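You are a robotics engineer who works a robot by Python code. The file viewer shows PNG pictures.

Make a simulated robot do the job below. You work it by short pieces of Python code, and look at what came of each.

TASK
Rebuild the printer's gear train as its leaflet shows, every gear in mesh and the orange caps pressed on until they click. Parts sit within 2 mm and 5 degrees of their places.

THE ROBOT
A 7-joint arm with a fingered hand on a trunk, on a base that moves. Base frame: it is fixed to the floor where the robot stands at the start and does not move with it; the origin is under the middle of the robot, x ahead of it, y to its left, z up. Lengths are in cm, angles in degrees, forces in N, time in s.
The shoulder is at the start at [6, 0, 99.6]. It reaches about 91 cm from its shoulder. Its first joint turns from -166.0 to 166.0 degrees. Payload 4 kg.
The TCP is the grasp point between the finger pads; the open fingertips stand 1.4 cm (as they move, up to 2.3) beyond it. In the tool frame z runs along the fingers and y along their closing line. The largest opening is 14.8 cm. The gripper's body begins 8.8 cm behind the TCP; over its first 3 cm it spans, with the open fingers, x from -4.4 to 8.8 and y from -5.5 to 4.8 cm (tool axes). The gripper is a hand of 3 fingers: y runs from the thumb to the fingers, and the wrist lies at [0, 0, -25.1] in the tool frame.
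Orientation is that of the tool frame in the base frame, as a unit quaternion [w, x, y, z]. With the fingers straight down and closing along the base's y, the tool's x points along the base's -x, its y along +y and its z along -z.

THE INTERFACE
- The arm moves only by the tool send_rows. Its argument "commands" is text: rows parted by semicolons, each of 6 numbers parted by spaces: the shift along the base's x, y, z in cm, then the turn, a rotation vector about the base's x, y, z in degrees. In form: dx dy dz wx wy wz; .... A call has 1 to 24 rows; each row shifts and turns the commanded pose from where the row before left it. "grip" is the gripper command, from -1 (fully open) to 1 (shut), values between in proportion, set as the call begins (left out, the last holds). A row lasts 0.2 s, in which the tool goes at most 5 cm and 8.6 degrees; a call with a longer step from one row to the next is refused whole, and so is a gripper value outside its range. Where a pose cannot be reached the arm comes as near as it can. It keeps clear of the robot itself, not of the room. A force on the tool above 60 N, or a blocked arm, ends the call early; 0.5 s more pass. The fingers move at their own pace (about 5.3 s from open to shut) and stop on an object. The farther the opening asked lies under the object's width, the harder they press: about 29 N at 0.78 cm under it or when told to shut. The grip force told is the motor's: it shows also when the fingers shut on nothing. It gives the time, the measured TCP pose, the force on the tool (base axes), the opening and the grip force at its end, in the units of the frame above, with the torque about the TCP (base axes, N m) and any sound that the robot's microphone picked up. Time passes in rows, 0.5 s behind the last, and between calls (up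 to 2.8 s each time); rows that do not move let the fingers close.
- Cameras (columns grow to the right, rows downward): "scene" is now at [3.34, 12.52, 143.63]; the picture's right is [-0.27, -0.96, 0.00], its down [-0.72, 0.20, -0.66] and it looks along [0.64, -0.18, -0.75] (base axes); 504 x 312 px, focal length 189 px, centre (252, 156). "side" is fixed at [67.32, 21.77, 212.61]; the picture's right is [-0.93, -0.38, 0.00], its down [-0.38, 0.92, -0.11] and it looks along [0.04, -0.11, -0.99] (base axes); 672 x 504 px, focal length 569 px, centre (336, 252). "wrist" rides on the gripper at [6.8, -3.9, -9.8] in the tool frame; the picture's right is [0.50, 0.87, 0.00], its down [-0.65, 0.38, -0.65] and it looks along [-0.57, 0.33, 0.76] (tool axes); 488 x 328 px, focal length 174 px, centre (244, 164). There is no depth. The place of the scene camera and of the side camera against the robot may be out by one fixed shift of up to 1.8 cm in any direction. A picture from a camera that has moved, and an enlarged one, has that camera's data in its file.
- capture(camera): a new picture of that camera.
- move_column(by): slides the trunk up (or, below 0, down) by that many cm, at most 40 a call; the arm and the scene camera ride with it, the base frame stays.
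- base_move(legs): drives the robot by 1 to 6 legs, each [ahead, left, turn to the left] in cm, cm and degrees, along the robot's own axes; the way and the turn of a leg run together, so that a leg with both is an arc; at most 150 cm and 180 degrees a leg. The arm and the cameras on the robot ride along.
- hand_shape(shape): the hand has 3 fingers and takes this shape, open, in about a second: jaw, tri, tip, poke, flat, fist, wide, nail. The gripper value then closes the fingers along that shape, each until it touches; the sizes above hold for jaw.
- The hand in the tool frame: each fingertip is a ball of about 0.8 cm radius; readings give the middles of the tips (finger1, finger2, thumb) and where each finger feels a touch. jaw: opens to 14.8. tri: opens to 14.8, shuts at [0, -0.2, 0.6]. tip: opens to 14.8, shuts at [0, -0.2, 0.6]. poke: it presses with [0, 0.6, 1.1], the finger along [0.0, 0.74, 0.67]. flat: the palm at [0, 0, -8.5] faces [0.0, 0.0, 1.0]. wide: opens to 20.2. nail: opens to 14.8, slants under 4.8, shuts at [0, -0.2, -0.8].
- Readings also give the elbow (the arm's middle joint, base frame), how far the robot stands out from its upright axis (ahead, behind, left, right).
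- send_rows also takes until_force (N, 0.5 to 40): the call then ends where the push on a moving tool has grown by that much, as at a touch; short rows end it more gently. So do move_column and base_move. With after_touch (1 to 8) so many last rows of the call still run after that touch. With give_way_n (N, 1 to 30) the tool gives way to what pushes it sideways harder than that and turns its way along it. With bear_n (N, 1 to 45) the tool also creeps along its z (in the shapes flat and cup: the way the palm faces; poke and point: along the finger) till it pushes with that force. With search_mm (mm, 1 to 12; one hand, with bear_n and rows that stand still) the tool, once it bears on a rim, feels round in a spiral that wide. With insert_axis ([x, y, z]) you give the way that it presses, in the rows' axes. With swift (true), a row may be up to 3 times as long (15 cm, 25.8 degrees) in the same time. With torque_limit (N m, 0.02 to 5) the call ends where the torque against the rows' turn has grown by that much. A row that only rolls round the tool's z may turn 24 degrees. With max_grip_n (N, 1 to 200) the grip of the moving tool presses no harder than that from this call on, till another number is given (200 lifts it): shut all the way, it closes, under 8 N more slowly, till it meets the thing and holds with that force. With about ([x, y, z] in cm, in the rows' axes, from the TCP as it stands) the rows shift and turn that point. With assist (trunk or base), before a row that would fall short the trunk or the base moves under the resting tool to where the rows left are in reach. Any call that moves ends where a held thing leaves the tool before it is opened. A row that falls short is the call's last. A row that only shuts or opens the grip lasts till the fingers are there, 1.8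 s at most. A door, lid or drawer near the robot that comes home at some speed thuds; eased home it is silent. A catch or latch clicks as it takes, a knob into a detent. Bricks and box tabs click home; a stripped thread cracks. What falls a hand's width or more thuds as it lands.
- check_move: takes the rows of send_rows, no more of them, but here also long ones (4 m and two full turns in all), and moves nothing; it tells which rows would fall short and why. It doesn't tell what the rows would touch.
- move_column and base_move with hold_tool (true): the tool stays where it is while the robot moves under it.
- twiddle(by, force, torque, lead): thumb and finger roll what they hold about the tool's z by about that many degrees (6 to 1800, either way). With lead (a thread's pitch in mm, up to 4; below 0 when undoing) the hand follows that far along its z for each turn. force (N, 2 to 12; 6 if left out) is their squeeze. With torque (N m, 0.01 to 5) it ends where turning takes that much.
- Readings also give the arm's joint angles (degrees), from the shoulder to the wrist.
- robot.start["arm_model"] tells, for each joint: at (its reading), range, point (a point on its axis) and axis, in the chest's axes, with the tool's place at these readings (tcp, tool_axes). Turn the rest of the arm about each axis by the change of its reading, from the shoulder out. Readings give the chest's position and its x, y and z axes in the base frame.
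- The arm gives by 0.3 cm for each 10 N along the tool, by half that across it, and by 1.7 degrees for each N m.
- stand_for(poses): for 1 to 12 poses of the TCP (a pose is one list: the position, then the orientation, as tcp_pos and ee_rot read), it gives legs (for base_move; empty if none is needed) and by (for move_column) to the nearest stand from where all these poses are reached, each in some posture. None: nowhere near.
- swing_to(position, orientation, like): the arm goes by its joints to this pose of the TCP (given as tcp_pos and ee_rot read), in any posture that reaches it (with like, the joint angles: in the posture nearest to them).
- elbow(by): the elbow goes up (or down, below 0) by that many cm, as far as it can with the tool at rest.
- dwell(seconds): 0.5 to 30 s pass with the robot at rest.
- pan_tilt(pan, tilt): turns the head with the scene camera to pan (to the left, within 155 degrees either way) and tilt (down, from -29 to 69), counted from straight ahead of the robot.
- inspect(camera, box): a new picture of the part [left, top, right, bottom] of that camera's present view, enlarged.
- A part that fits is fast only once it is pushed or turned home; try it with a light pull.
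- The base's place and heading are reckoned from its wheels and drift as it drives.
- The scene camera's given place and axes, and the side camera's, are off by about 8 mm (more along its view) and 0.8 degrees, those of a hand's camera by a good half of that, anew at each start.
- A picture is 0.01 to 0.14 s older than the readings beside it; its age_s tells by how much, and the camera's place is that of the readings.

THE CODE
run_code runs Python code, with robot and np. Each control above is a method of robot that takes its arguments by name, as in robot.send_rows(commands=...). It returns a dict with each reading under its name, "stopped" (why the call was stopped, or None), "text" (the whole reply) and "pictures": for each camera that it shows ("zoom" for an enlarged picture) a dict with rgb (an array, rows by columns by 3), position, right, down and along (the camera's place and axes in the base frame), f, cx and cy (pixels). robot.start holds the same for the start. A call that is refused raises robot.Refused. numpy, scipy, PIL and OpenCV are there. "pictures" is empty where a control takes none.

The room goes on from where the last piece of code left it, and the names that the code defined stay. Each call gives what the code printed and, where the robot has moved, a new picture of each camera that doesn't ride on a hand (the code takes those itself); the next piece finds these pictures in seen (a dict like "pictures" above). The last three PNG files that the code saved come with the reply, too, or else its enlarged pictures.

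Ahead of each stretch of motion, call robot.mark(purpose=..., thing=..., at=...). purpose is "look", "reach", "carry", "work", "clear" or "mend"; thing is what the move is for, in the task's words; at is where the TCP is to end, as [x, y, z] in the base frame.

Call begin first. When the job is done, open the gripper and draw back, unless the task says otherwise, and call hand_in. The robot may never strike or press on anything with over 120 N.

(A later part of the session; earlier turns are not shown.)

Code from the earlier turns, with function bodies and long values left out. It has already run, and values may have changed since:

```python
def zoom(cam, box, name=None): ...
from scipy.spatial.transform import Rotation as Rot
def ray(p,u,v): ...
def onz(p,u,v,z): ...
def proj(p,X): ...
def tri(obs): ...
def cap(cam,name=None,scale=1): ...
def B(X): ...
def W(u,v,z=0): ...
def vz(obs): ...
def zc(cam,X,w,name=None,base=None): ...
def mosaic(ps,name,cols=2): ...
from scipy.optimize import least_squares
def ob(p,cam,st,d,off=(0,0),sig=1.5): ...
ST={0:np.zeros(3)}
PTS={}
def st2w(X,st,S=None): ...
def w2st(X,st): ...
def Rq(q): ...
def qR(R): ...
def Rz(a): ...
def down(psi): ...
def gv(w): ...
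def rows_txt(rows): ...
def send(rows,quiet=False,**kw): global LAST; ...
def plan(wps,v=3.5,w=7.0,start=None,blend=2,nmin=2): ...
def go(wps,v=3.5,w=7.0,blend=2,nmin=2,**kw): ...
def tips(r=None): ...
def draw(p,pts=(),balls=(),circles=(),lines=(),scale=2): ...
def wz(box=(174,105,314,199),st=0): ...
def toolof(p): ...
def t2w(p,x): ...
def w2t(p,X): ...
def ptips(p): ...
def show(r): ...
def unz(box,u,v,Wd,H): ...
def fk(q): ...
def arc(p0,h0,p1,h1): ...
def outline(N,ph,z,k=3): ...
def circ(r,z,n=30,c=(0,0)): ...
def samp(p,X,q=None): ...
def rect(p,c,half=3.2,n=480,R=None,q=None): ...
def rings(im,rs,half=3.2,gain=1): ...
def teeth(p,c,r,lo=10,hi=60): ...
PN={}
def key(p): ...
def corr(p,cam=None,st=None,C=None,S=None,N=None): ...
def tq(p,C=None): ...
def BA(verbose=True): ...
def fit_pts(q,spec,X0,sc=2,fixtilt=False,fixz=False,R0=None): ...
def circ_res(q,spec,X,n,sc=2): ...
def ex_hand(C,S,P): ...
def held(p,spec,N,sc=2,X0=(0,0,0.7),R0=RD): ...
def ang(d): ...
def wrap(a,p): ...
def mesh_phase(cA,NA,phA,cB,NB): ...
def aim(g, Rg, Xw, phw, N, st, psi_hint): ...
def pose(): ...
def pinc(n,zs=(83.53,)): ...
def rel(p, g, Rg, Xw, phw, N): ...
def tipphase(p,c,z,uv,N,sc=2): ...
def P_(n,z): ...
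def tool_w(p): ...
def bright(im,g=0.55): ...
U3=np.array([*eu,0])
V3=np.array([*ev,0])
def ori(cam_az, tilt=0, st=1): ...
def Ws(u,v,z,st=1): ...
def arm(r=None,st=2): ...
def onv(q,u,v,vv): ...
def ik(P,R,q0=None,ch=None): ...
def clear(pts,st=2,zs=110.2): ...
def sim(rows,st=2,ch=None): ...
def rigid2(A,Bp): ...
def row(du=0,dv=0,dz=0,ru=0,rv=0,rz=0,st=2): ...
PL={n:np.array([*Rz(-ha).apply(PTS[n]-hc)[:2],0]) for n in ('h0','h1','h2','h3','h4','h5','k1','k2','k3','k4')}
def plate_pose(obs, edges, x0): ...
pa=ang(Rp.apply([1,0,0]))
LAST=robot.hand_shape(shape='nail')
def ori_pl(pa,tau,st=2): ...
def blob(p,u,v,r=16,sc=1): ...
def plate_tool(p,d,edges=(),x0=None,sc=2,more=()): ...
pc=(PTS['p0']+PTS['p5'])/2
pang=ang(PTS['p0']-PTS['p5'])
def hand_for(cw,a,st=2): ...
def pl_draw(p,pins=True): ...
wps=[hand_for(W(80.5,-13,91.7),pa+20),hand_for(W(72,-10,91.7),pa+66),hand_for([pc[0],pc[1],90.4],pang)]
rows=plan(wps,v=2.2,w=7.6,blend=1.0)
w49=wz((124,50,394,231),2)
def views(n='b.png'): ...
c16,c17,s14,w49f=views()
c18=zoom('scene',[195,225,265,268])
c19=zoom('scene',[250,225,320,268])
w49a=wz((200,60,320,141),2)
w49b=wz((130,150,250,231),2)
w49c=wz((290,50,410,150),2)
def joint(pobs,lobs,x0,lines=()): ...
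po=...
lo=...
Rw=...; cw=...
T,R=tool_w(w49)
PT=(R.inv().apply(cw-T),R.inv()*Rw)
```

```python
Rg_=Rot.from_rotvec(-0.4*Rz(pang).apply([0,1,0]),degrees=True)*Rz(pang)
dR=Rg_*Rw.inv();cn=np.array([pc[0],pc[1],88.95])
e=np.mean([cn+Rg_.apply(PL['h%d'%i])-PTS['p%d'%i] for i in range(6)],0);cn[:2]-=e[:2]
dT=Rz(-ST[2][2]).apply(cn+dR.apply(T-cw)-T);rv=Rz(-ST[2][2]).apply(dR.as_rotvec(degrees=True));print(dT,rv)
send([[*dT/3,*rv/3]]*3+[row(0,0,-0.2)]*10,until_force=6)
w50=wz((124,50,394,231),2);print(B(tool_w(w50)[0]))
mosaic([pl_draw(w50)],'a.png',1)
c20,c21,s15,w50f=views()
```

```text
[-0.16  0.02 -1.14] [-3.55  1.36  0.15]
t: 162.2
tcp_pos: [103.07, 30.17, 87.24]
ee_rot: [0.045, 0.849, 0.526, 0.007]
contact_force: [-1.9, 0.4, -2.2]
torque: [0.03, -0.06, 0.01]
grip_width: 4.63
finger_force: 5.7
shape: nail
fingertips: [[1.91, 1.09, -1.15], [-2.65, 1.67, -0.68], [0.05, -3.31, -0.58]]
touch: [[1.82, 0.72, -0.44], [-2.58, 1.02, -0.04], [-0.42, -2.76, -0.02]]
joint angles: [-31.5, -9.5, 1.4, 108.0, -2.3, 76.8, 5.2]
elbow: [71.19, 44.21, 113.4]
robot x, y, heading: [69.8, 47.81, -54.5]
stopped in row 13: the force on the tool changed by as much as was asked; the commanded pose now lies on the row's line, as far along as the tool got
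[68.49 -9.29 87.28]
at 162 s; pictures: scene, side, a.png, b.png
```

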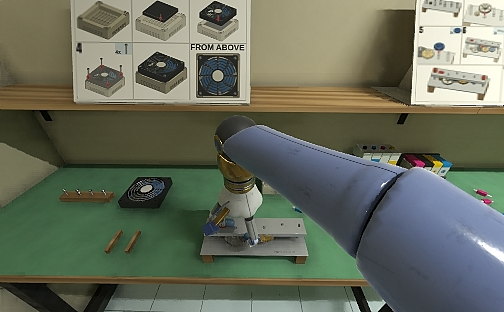

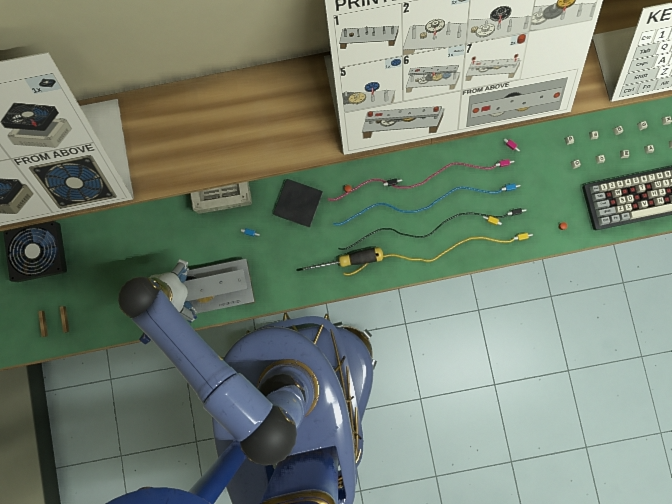

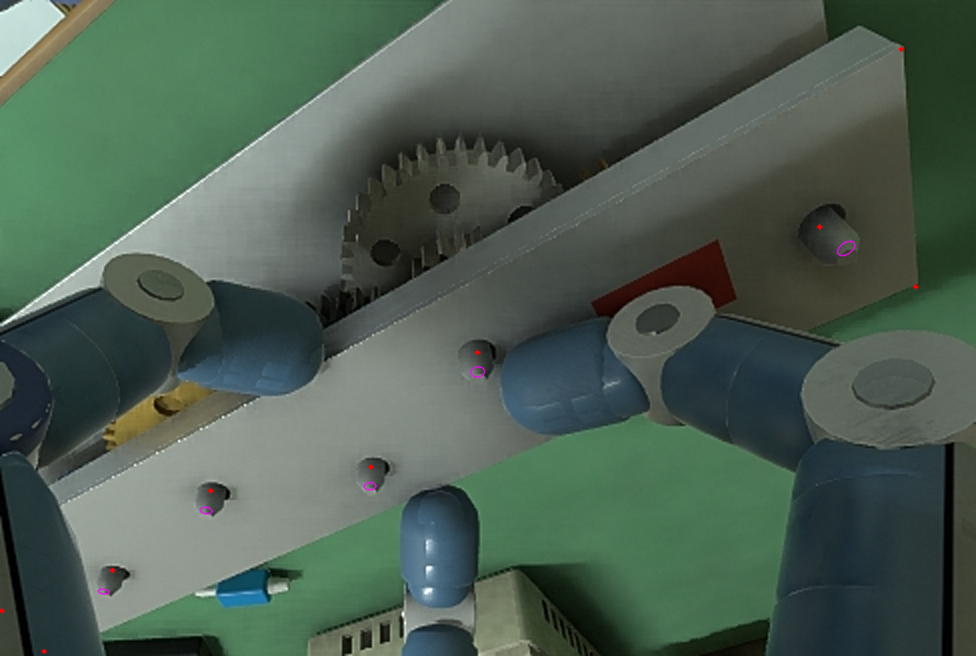

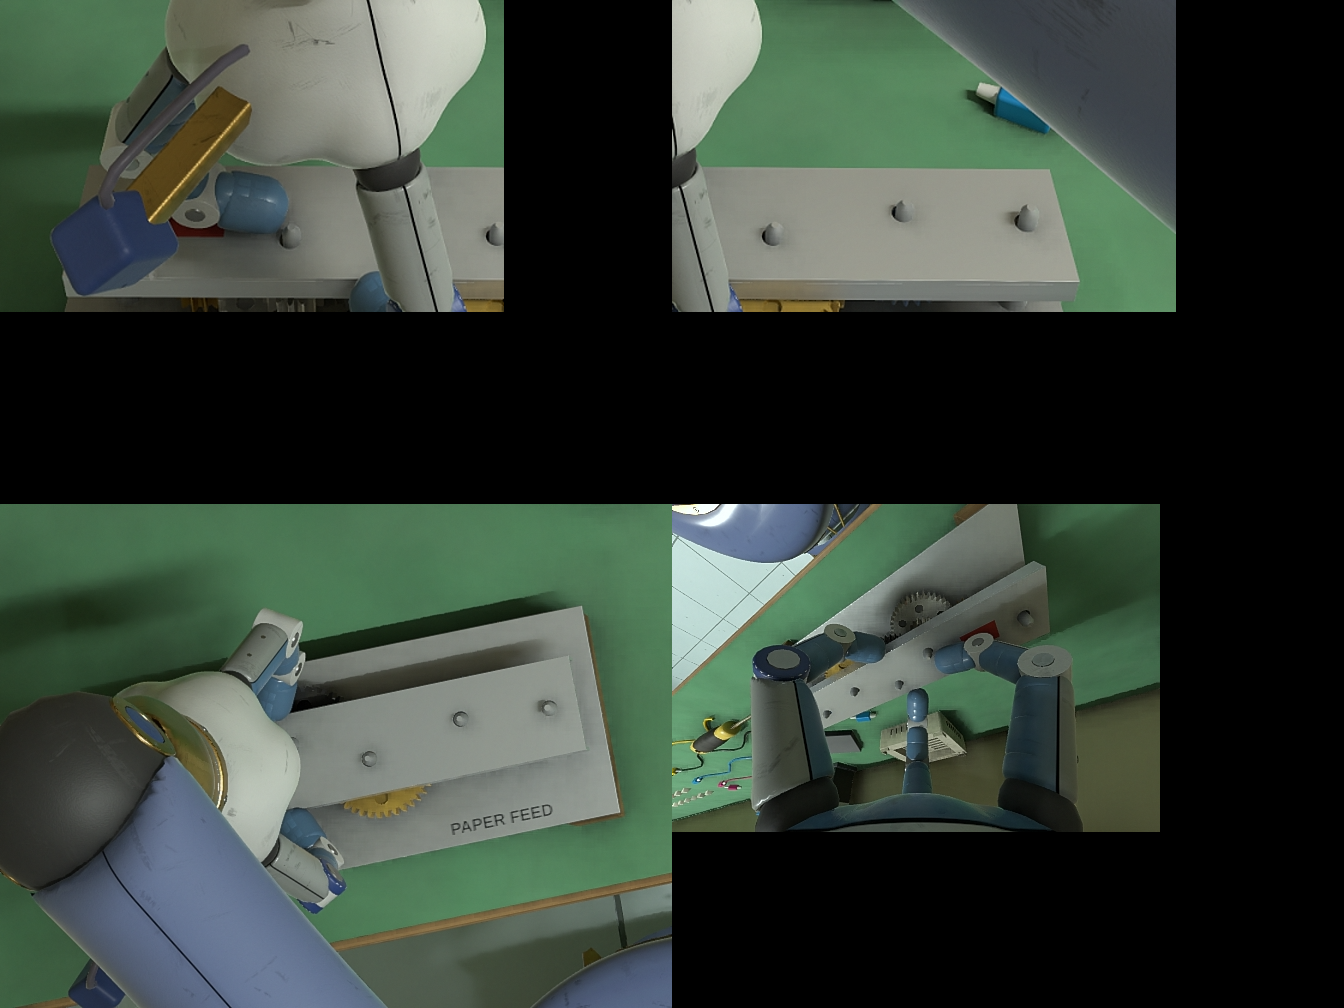

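```python
p,R=pose()
robot.mark(purpose='clear',thing='top plate',at=[p[0],p[1],91])
send([row(0,0,0.1),row(0,0,0.3),row(0,0,0.9),row(0,0,1.4)],grip=gv(5.9))
C2=B(PTS['cap2']);print(C2)
robot.mark(purpose='reach',thing='orange cap',at=list(Ws(C2[0],C2[1],80.05,2)))
rows=plan([(Ws(66,-10,92.3,2),None),(Ws(46,-15,91.5,2),ori(55,10,2)),(Ws(C2[0]+1,C2[1]+2,84.5,2),ori(52,20,2)),(Ws(C2[0],C2[1]+0.4,82.4,2),ori(52,20,2))],v=3.0,w=6,blend=1.2)
assert sim(rows)>1
send(rows,grip=gv(2.8))
w51=wz(st=2);X=PTS['cap2'];print(B(tool_w(w51)[0]))
mosaic([draw(w51,circles=[(X,0.78),([X[0],X[1],79.9],.78)])],'a.png',1)
def base_views(name,st=2):
    a=zc('scene',w2st(P_('p1',86.5)+3*U3,st),62);b=zc('scene',w2st(P_('p4',86.5),st),62);s_=zoom('side',[130,250,260,330])
    for x in (a,b): x['cam']='scene';x['st']=st
    s_['cam']='side';s_['st']=0
    L=[[np.array([pc[0],pc[1],87.42])+Rz(pang).apply(PL[n]) for n in ('k1','k2','k3','k4','k1')]]
    mosaic([draw(x,pts=[PTS['p%d'%i] for i in range(6)]+L[0],scale=1) for x in (a,b,s_)],name);return a,b,s_
bv=base_views('b.png')
```

```text
t: 163.5
tcp_pos: [103.04, 30.15, 89.89]
ee_rot: [0.046, 0.849, 0.526, 0.007]
contact_force: [-0.6, 0.9, 0.9]
torque: [-0.04, -0.02, 0.0]
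grip_width: 5.68
finger_force: 0.1
shape: nail
fingertips: [[3.02, 1.76, -0.23], [-3.26, 1.76, -0.13], [-0.02, -3.73, -0.11]]
joint angles: [-31.4, -9.6, 1.5, 103.5, -2.3, 81.5, 4.9]
elbow: [71.19, 44.21, 113.4]
robot x, y, heading: [69.8, 47.81, -54.5]
[ 26.58 -25.9   81.14]
min clearance [4.72 6.12] ik err 2.135678300874133e-09 q [ 36.33  13.39   1.5   93.22  12.94  57.41 -62.16]
t: 167.7
tcp_pos: [78.22, -7.26, 82.42]
ee_rot: [0.173, 0.865, 0.47, 0.019]
contact_force: [0.4, 0.3, -0.7]
torque: [0.01, 0.05, 0.03]
grip_width: 2.87
finger_force: 0.0
shape: nail
fingertips: [[1.88, 1.21, -0.77], [-1.87, 1.06, -0.76], [-0.02, -2.19, -0.79]]
joint angles: [2.9, 16.4, -39.8, 93.1, 26.8, 60.7, -72.5]
elbow: [77.76, 31.59, 111.44]
robot x, y, heading: [69.8, 47.82, -54.5]
[ 26.49 -25.48  82.32]
at 168 s; pictures: scene, side, a.png, b.png
```

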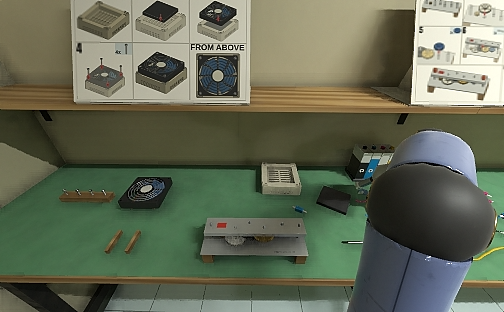

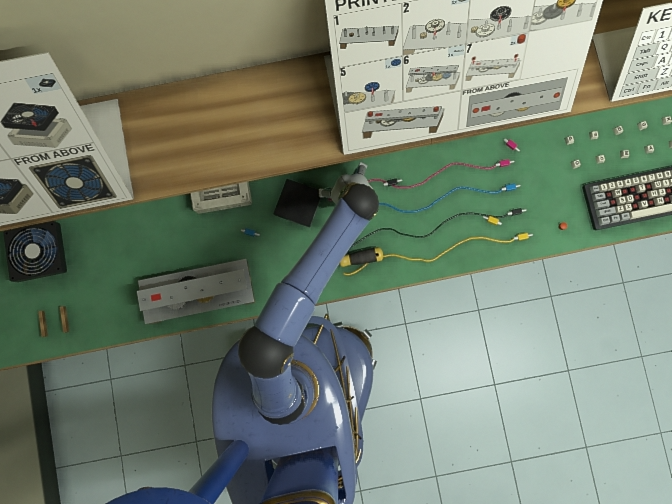

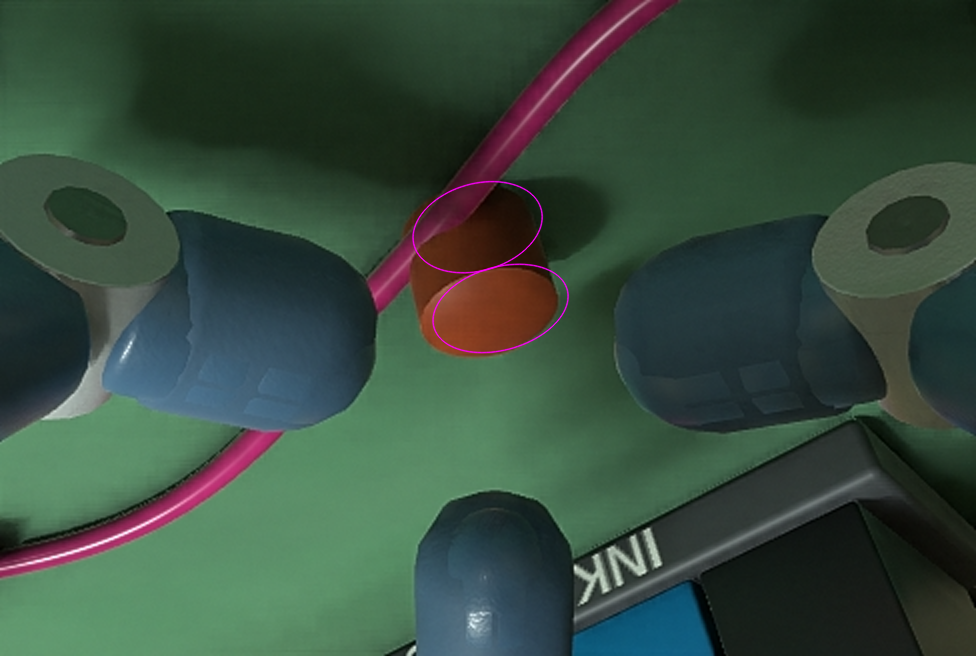

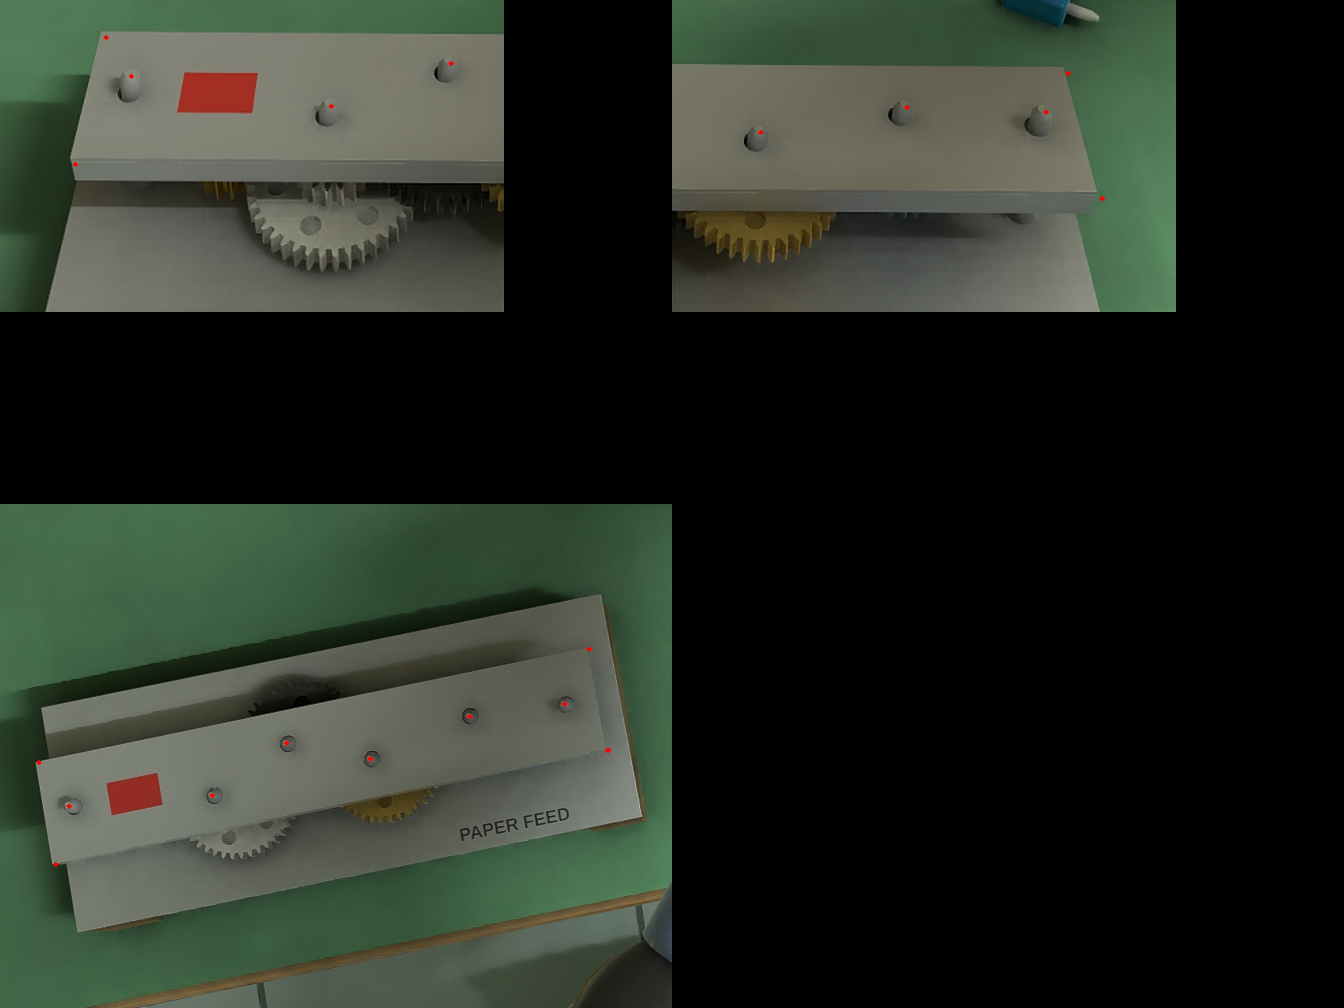

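```python
ob(w51,'wrist',2,dict(cap2=(489/2,311.5/2)),sig=1.2);BA(False);C2=B(PTS['cap2'])
off=pose()[0]-w2st(tool_w(w51)[0],2);print(C2,off)
rows=plan([(Ws(C2[0],C2[1]-0.1,80.9,2)+off,ori(52,14,2)),(Ws(C2[0],C2[1],80.25,2)+off,ori(52,0,2))],v=0.6,w=3.5,blend=0.5)+[row(0,0,-0.12)]*6
assert sim(rows)>0.4
send(rows,until_force=3)
w52=wz(st=2);X=PTS['cap2'];print(B(tool_w(w52)[0]))
mosaic([draw(w52,circles=[(X,0.78),([X[0],X[1],79.9],.78)])],'a.png',1)
```

```text
[ 26.58 -25.92  81.13] [-0.04 -0.    0.04]
min clearance [1.01 0.86] ik err 2.216267752028045e-09 q [  4.14  31.77 -39.8   75.29  20.01  79.89 -64.88]
t: 171.0
tcp_pos: [78.42, -7.43, 79.91]
ee_rot: [-0.001, 0.877, 0.481, -0.001]
contact_force: [-0.5, 0.3, 1.3]
torque: [0.02, 0.01, 0.0]
grip_width: 2.84
finger_force: 0.1
shape: nail
fingertips: [[1.88, 1.21, -0.77], [-1.87, 1.06, -0.76], [-0.02, -2.19, -0.79]]
touch: [-, -, [-0.02, -2.15, 0.08]]
joint angles: [2.9, 32.0, -41.8, 74.7, 20.8, 80.9, -65.6]
elbow: [82.06, 24.83, 106.85]
robot x, y, heading: [69.8, 47.81, -54.5]
stopped in row 14: the force on the tool changed by as much as was asked; the commanded pose now lies on the row's line, as far along as the tool got
[ 26.8  -25.96  80.  ]
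at 171 s; pictures: scene, side, a.png
```

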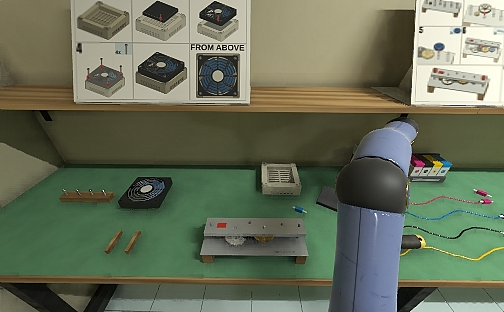

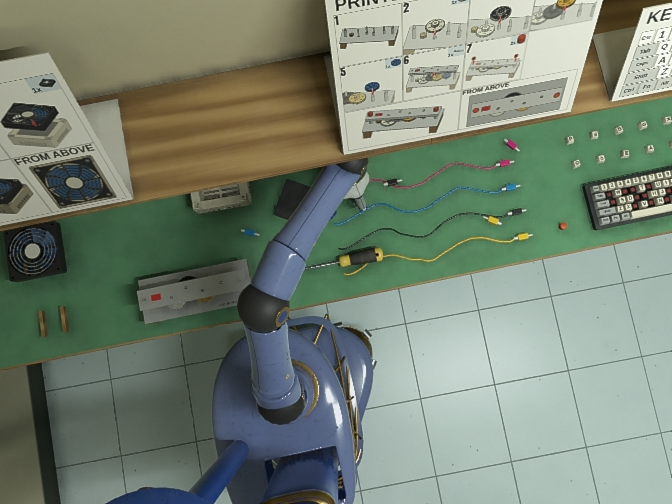

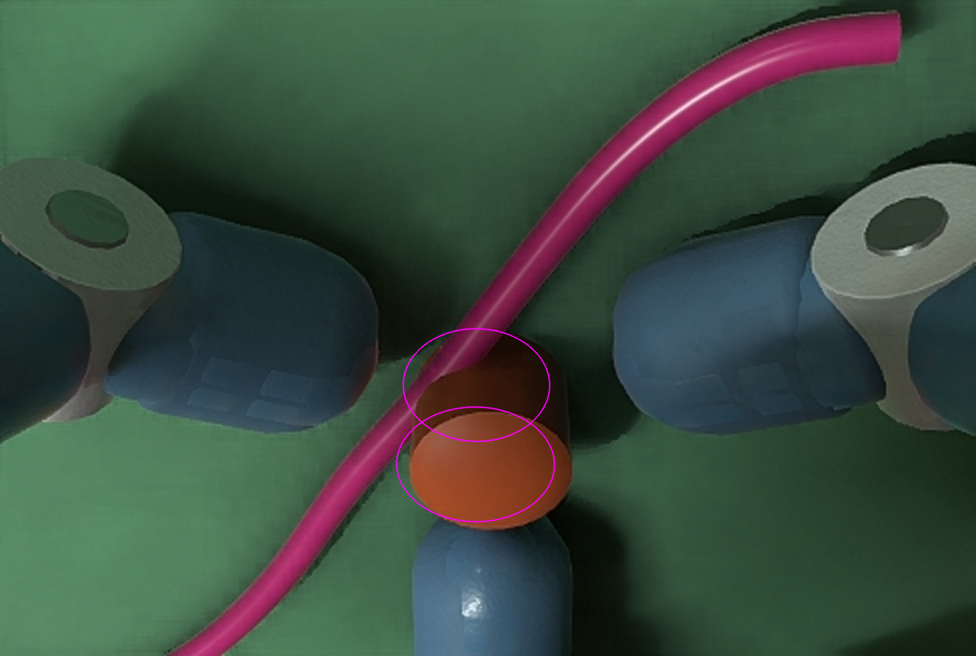

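```python
send([row(0,0,0.02)]+[[0]*6]*3,grip=1,max_grip_n=8)
robot.mark(purpose='carry',thing='orange cap',at=list(w2st(P_('p0',87.5),2)))
if 1.0<LAST['grip_width']<1.8:
    send([row(0,0,0.4),row(0,0.3,0.4,-2.5),row(0,0.6,0.3,-3)])
w53=wz((194,115,294,195),2);print(B(tool_w(w53)[0]))
mosaic([bright(draw(w53),0.7)],'a.png',1)
```

```text
t: 173.0
tcp_pos: [78.43, -7.44, 79.91]
ee_rot: [-0.001, 0.877, 0.481, -0.001]
contact_force: [0.2, 0.1, 0.0]
mean force: [0.08, 0.24, 0.15]
torque: [-0.02, -0.03, -0.03]
grip_width: 1.35
finger_force: 7.8
shape: nail
fingertips: [[1.23, 0.61, -0.83], [-1.19, 0.61, -0.92], [-0.01, -1.37, -0.94]]
touch: [[0.71, 0.39, -0.98], [-0.64, 0.42, -1.06], [0.05, -0.85, -1.0]]
joint angles: [2.9, 32.0, -41.8, 74.7, 20.9, 80.9, -65.6]
elbow: [82.06, 24.83, 106.85]
robot x, y, heading: [69.8, 47.81, -54.5]
t: 174.0
tcp_pos: [77.95, -6.84, 81.07]
ee_rot: [0.045, 0.877, 0.479, 0.004]
contact_force: [0.7, 0.6, -0.3]
torque: [-0.01, -0.02, -0.01]
grip_width: 1.35
finger_force: 8.3
shape: nail
fingertips: [[1.23, 0.61, -0.83], [-1.19, 0.61, -0.92], [-0.01, -1.37, -0.94]]
touch: [[0.69, 0.43, -1.0], [-0.62, 0.41, -0.95], [0.09, -0.85, -1.01]]
joint angles: [1.8, 26.2, -42.2, 81.2, 21.3, 75.4, -67.1]
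elbow: [80.79, 27.35, 109.0]
robot x, y, heading: [69.8, 47.81, -54.5]
[ 26.8  -25.    81.03]
at 174 s; pictures: scene, side, a.png
```

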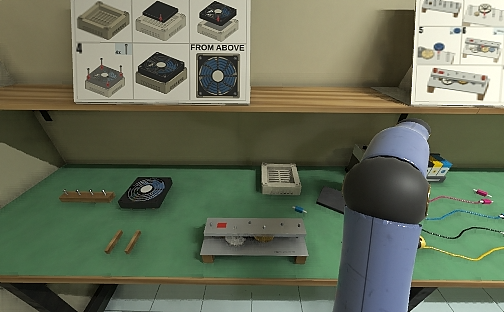

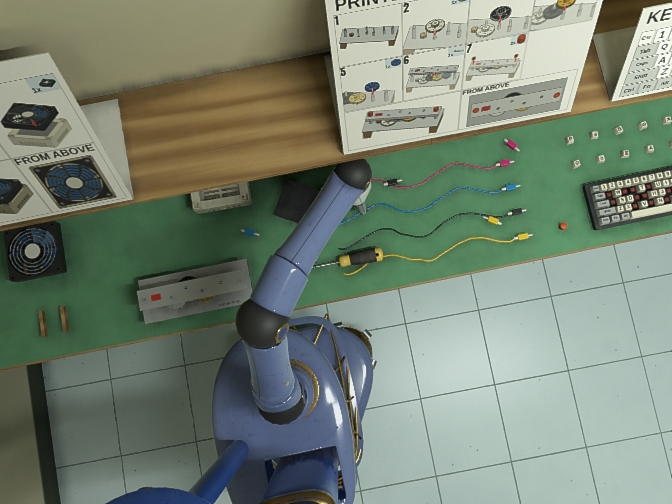

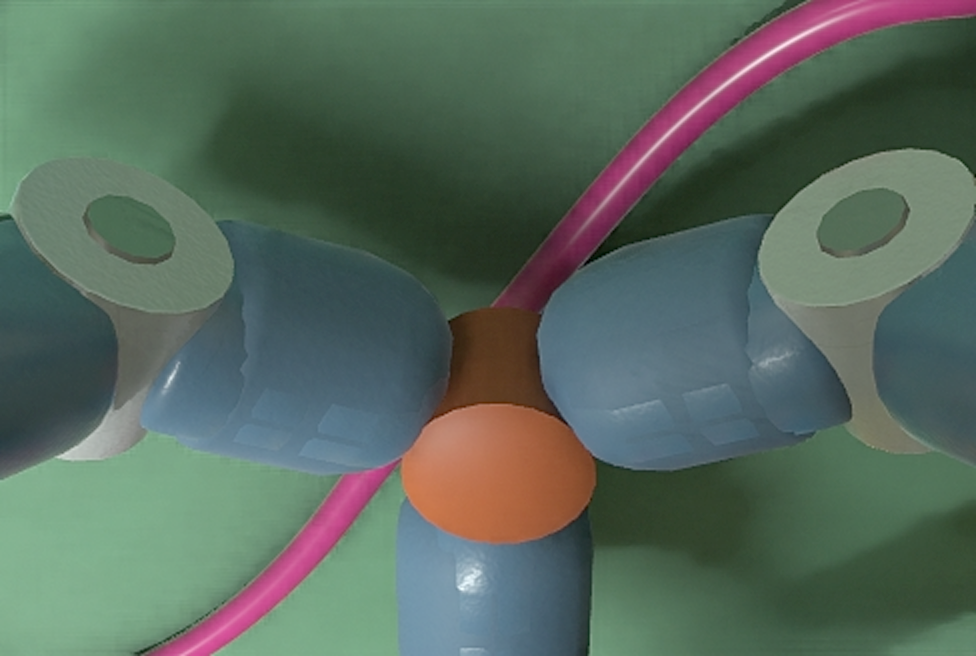

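```python
def cap_tool(p,ext,bot=None,z0=-1.2):
    q=tq(p)
    def res(x):
        r=[np.linalg.norm((onz(q,u/2,v/2,z0)-[x[0],x[1],z0]))-x[2] for u,v in ext];return r
    so=least_squares(res,[0,0,.78]);print('cap',so.x,so.fun, None if bot is None else np.linalg.norm(onz(q,bot[0]/2,bot[1]/2,z0+1.2)[:2]-so.x[:2]));return np.array([so.x[0],so.x[1],z0+1.2])
g=cap_tool(w53,[(401,472),(596,476),(498,403),(498,543)],(498,307))
Rt=ori(100,0,2);P=w2st(PTS['p0']+[0,0,1.8],2)-Rt.apply(g)
rows=plan([(Ws(29,-21,83,2),ori(55,12,2)),(Ws(42,-13,91.5,2),ori(68,6,2)),(P+Rz(-ST[2][2]).apply(-3*U3+[0,0,1.0]),Rt),(P,Rt)],v=3.2,w=6,blend=1.0)
assert sim(rows)>0.5
send(rows)
w54=wz((194,100,294,195),2);print(B(tool_w(w54)[0]))
mosaic([bright(draw(w54,circles=[(PTS['p0'],0.13),(P_('p0',87.42),0.3)]),0.8)],'a.png',1)
w54a=wz((40,60,200,168),2);w54b=wz((190,40,350,148),2)
mosaic([draw(x,pts=[PTS[n] for n in ('p0','p1','p2','p3','p4','p5','c2','c3')],scale=1) for x in (w54a,w54b)],'b.png')
```

```text
cap [-0.12  0.08  0.82] [ 0.  0. -0. -0.] 0.8699403822711919
min clearance [1.26 2.26] ik err 3.252040414736257e-09 q [-82.27   1.54 -42.2   91.96   1.03  86.9  -29.74]
t: 178.4
tcp_pos: [108.93, 34.39, 90.19]
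ee_rot: [-0.001, 0.608, 0.794, 0.002]
contact_force: [0.3, -0.2, 0.1]
torque: [-0.01, -0.02, -0.04]
grip_width: 1.36
finger_force: 8.3
shape: nail
fingertips: [[1.23, 0.61, -0.83], [-1.08, 0.71, -0.91], [-0.01, -1.37, -0.94]]
touch: [[0.66, 0.37, -0.92], [-0.62, 0.42, -1.04], [0.09, -0.81, -0.94]]
joint angles: [-37.7, 1.2, 3.3, 91.6, 0.2, 87.2, -28.8]
elbow: [77.24, 42.11, 113.23]
robot x, y, heading: [69.8, 47.81, -54.5]
[75.79 -9.06 90.25]
at 178 s; pictures: scene, side, a.png, b.png
```

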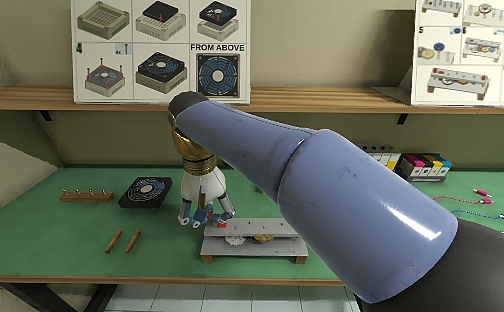

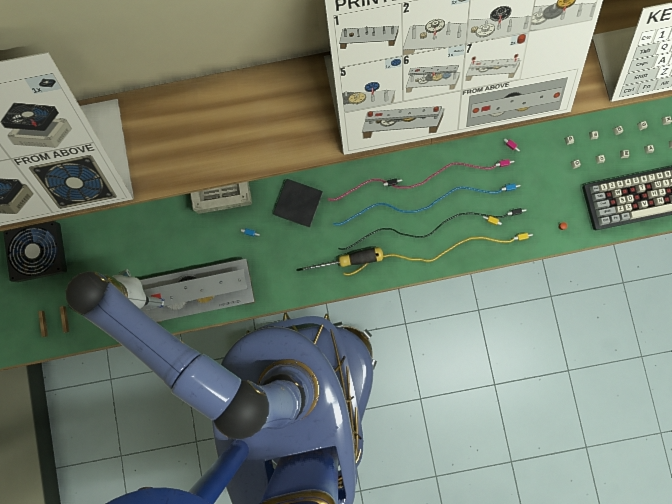

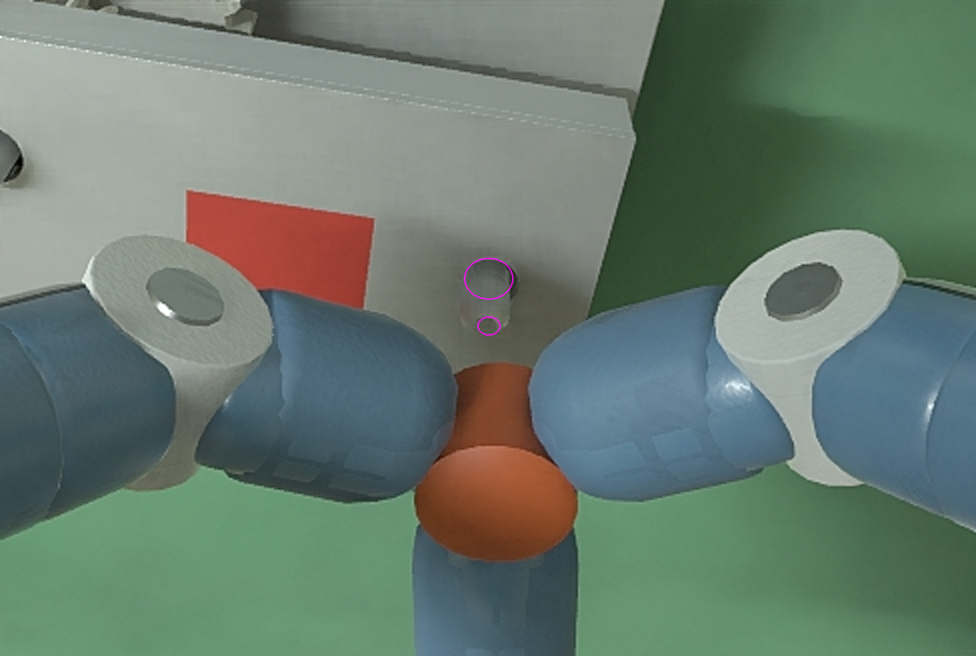

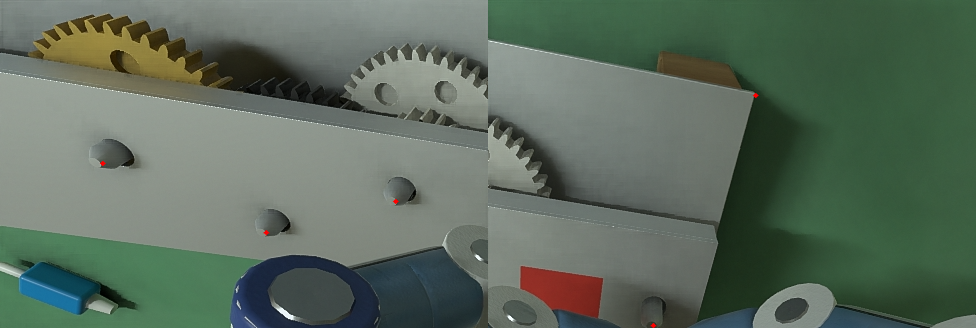

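```python
ob(w54,'wrist',2,dict(p0=(485/2,326/2)),sig=1.0);ob(w54b,'wrist',2,dict(c2=(755,93.5)),(488,0),sig=1.0);ob(w54a,'wrist',2,dict(p3=(97,161),p2=(262.5,230.5),p1=(393,199.5)),sig=1.2)
BA(False)
g=cap_tool(w54,[(415,501),(578,505),(496,445),(496,562)],(496,363),-1.3)
T,R=tool_w(w54);d=Rz(-ST[2][2]).apply(PTS['p0']-(T+R.apply(g)));print(d)
assert np.abs(d[:2]).max()<0.3
send([[d[0]/3,d[1]/3,-0.5,0,0,0]]*3+[row(0,0,-0.15)]*12,until_force=6)
w55=wz((194,110,294,195),2);print(B(tool_w(w55)[0]))
mosaic([bright(draw(w55,circles=[(P_('p0',87.42),0.8),(P_('p0',88.7),0.8)]),0.8)],'a.png',1)
zc('scene',w2st(P_('p0',88),2),40,'b.png')
```

```text
cap [-0.07  0.04  0.8 ] [ 0.  0. -0. -0.] 0.8590407602339382
[-0.09 -0.07 -1.86]
t: 181.7
tcp_pos: [108.79, 34.44, 87.57]
ee_rot: [-0.001, 0.608, 0.794, 0.003]
contact_force: [1.0, -1.2, 1.5]
torque: [0.03, 0.05, 0.02]
grip_width: 1.37
finger_force: 7.7
shape: nail
fingertips: [[1.05, 0.7, -1.02], [-1.2, 0.51, -0.98], [-0.04, -1.32, -0.96]]
touch: [[0.65, 0.42, -1.01], [-0.64, 0.39, -0.99], [0.08, -0.81, -0.88]]
joint angles: [-37.5, 1.0, 3.3, 96.6, 0.2, 82.4, -29.0]
elbow: [77.07, 42.23, 113.32]
robot x, y, heading: [69.8, 47.82, -54.5]
stopped in row 14: the force on the tool changed by as much as was asked; the commanded pose now lies on the row's line, as far along as the tool got
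[75.68 -9.11 87.51]
at 182 s; pictures: scene, side, a.png, b.png
```

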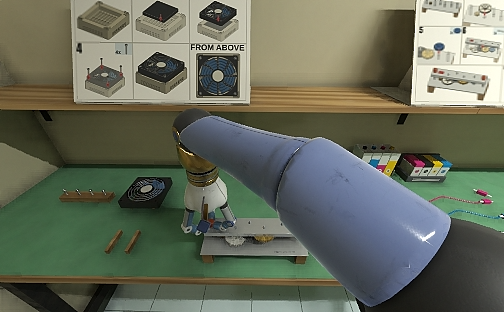

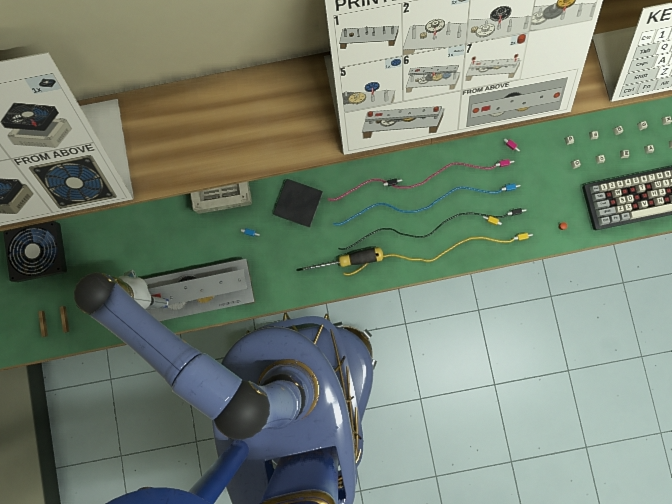

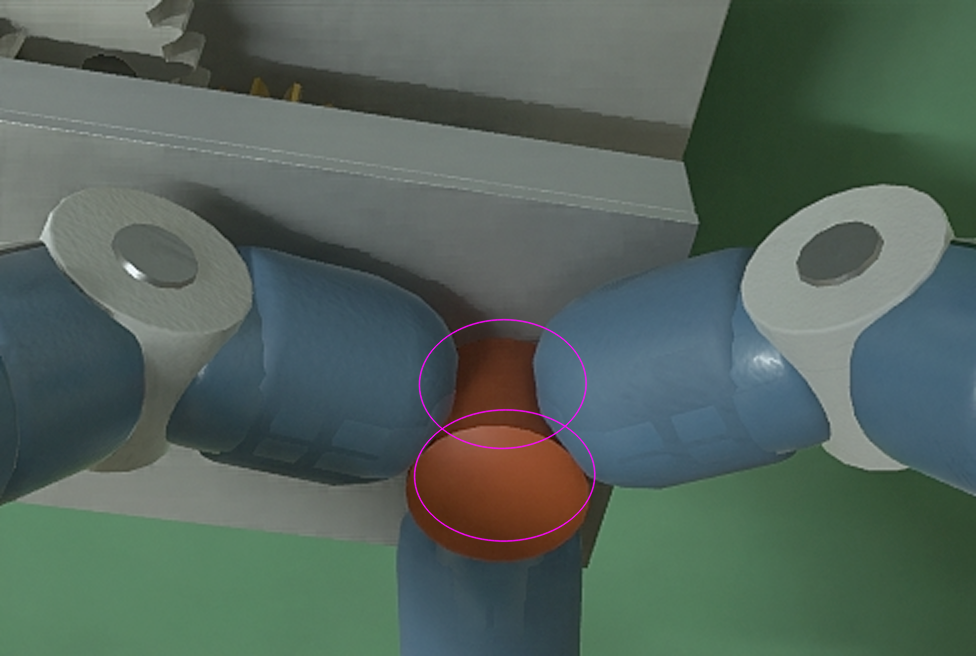

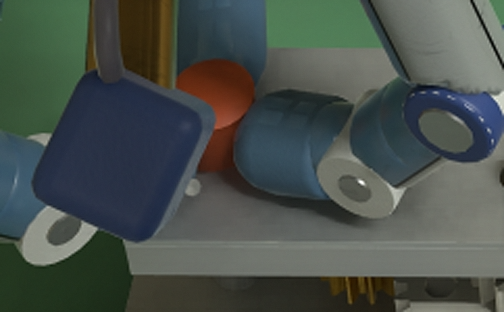

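```python
robot.mark(purpose='work',thing='orange cap',at=list(w2st(P_('p0',88.6),2)))
send([row(),row(0,0,0.7),row(0,0,1.0),row(0,0,0.3)],grip=gv(2.3),quiet=True);print(LAST['grip_width'],LAST.get('touch'))
w56=wz((194,100,294,185),2)
send([row()]*3+[row(0,0,-0.1)],grip=gv(0.3),max_grip_n=200)
w57=wz((194,100,294,185),2)
mosaic([bright(draw(x,circles=[(P_('p0',87.42),0.8),(P_('p0',88.7),0.8)],scale=1),0.8) for x in (w56,w57)],'a.png')
```

```text
2.28 None
t: 185.4
tcp_pos: [108.84, 34.45, 89.48]
ee_rot: [-0.001, 0.608, 0.794, 0.003]
contact_force: [-0.4, 1.4, 0.9]
torque: [0.02, 0.01, 0.01]
grip_width: 0.28
finger_force: 0.1
shape: nail
fingertips: [[0.8, 0.53, -0.82], [-0.89, 0.55, -0.74], [-0.01, -0.89, -0.77]]
joint angles: [-37.4, 0.8, 3.5, 93.6, 0.2, 85.6, -28.9]
elbow: [76.97, 42.05, 113.64]
robot x, y, heading: [69.8, 47.81, -54.5]
at 185 s; pictures: scene, side, a.png
```

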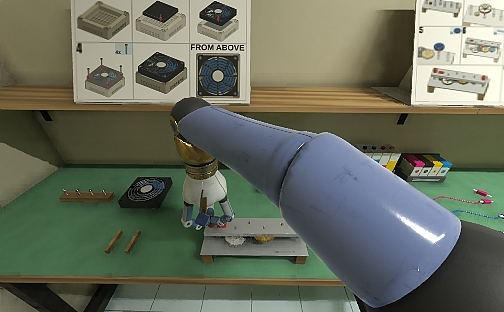

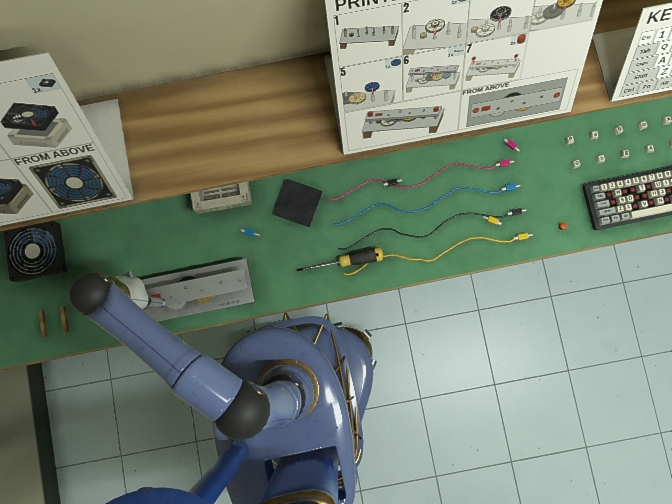

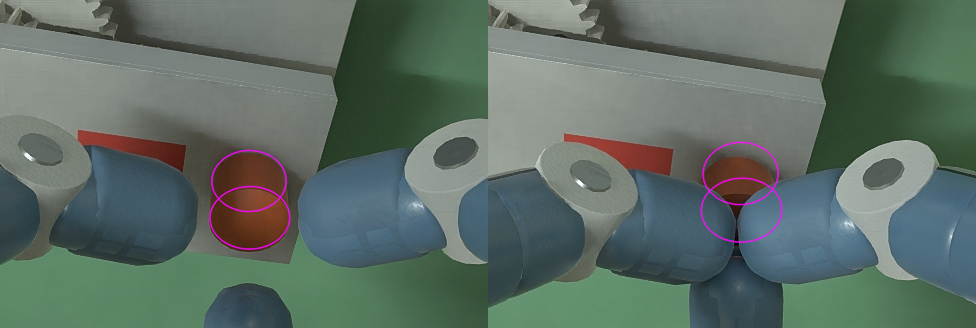

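```python
send([row(0,0,-0.3)]+[row(0,0,-0.14)]*13,until_force=22)
print({k:v for k,v in LAST.items() if 'sound' in k or 'hear' in k})
w58=wz((194,100,294,185),2)
mosaic([bright(draw(w58,circles=[(P_('p0',87.42),0.8),(P_('p0',88.7),0.8)]),0.8)],'a.png',1)
```

```text
t: 187.9
tcp_pos: [108.88, 34.41, 89.16]
ee_rot: [0.004, 0.609, 0.793, 0.003]
contact_force: [1.8, -1.1, 6.1]
torque: [0.02, -0.01, -0.02]
grip_width: 0.14
finger_force: 0.0
shape: nail
fingertips: [[0.78, 0.43, -0.86], [-0.89, 0.55, -0.74], [-0.01, -0.89, -0.77]]
touch: [[0.41, 0.14, 0.03], [-0.53, 0.04, 0.02], [-0.02, -0.43, -0.04]]
joint angles: [-37.3, 0.5, 3.6, 94.4, 0.1, 84.4, -28.8]
elbow: [76.78, 42.31, 113.39]
robot x, y, heading: [69.8, 47.81, -54.5]
heard: snap
stopped in row 10: the force on the tool changed by as much as was asked; the commanded pose now lies on the row's line, as far along as the tool got
{'heard': 'snap'}
at 188 s; pictures: scene, side, a.png
```

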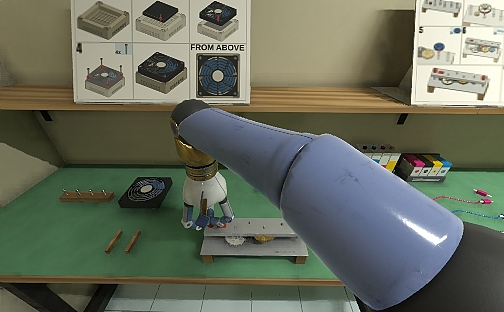

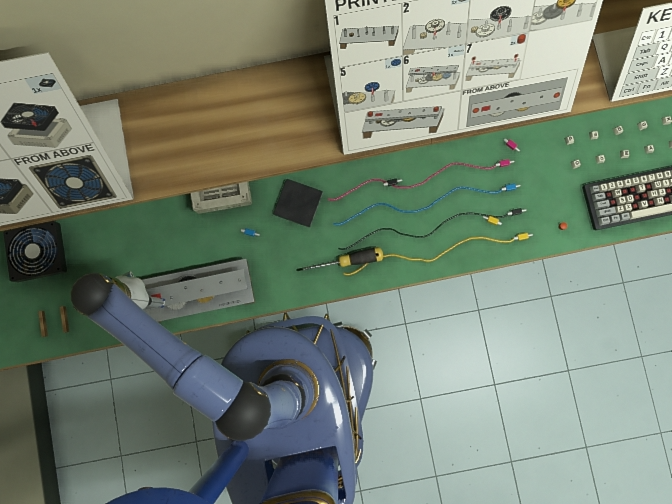

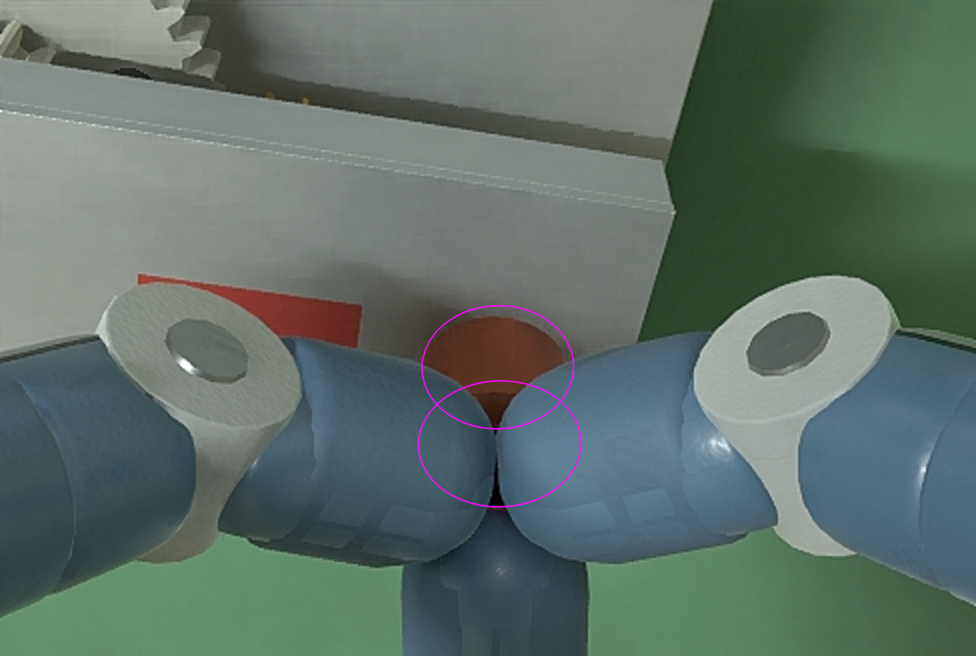

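```python
q=corr(w54);ref=[onz(q,u/2,v/2,87.42) for u,v in ((187,190),(374,218.5),(636,137))]
def local(p,uv,sc):
    def res(x): q=corr(p,N={key(p):np.r_[x,0,0,0]});return np.r_[(proj(q,np.array(ref))-np.array(uv)/sc).ravel(),x/0.1*0.5]
    so=least_squares(res,np.zeros(3));PN[key(p)]=np.r_[so.x,0,0,0];return so.fun
def zof(p,u,v,n,r=0.8):
    q=corr(p);zs=np.linspace(86.5,89.6,311);X=np.array([onz(q,u,v,z) for z in zs]);e=q['position'][:2]-PTS[n][:2];e/=np.linalg.norm(e);return zs[np.argmin(np.abs((X[:,:2]-PTS[n][:2])@e-r))]
print(local(w56,[(78,130),(185,145.5),(337,99)],1),zof(w56,249,154,'p0'),zof(w56,250,189,'p0'),tool_w(w56)[0])
print(local(w57,[(564-488,133.5),(672-488,149),(826-488,103)],1),zof(w57,741-488,157.5,'p0'),zof(w57,741-488,194,'p0'),tool_w(w57)[0])
print(local(w58,[(137,274),(361,305),(675,212)],2),zof(w58,498/2,316/2,'p0'),zof(w58,498/2,392/2,'p0'),tool_w(w58)[0])
a=zc('scene',w2st(P_('p0',88),2),30);b=wz((219,130,269,164),2);mosaic([bright(a['rgb'],.7),bright(b['rgb'],.7)],'a.png')
print(toolof(w58)[0])
```

```text
[-0.36 -0.12  0.48  0.01 -0.11  0.15 -0.02  0.45 -0.19] 87.71 88.92999999999999 [108.48  33.86  89.51]
[-0.32  0.05  0.67  0.29 -0.29 -0.4   0.37 -0.78 -0.19] 87.69 88.94 [108.5   33.85  89.33]
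[ 0.25  0.14  0.06  0.46 -0.27 -0.59  0.25 -0.2   0.68] 87.57 88.83 [108.61  33.81  89.03]
[108.9   34.48  89.15]
at 188 s; pictures: a.png
```

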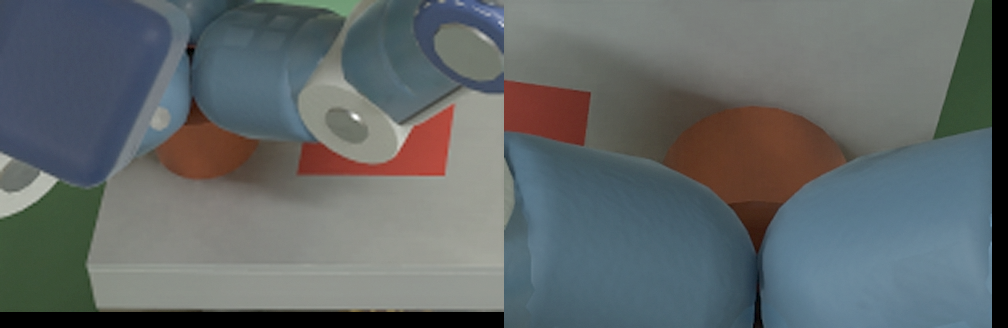

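```python
send([row(0,0,-0.18)]*7,until_force=25)
w59=wz((194,100,294,185),2)
mosaic([bright(draw(w59),0.8)],'a.png',1)
```

```text
t: 189.8
tcp_pos: [108.79, 34.51, 88.59]
ee_rot: [0.004, 0.608, 0.794, 0.001]
contact_force: [-0.6, 0.6, 25.3]
torque: [-0.06, 0.04, 0.01]
grip_width: 0.71
finger_force: 18.1
shape: nail
fingertips: [[0.57, 0.42, -1.2], [-0.56, 0.36, -1.14], [0.02, -0.75, -1.11]]
touch: [[0.24, 0.38, -0.55], [-0.33, 0.23, -0.73], -]
joint angles: [-37.3, 0.7, 3.7, 95.1, 0.0, 83.8, -28.7]
elbow: [77.03, 42.32, 113.35]
robot x, y, heading: [69.8, 47.82, -54.5]
at 190 s; pictures: scene, side, a.png
```

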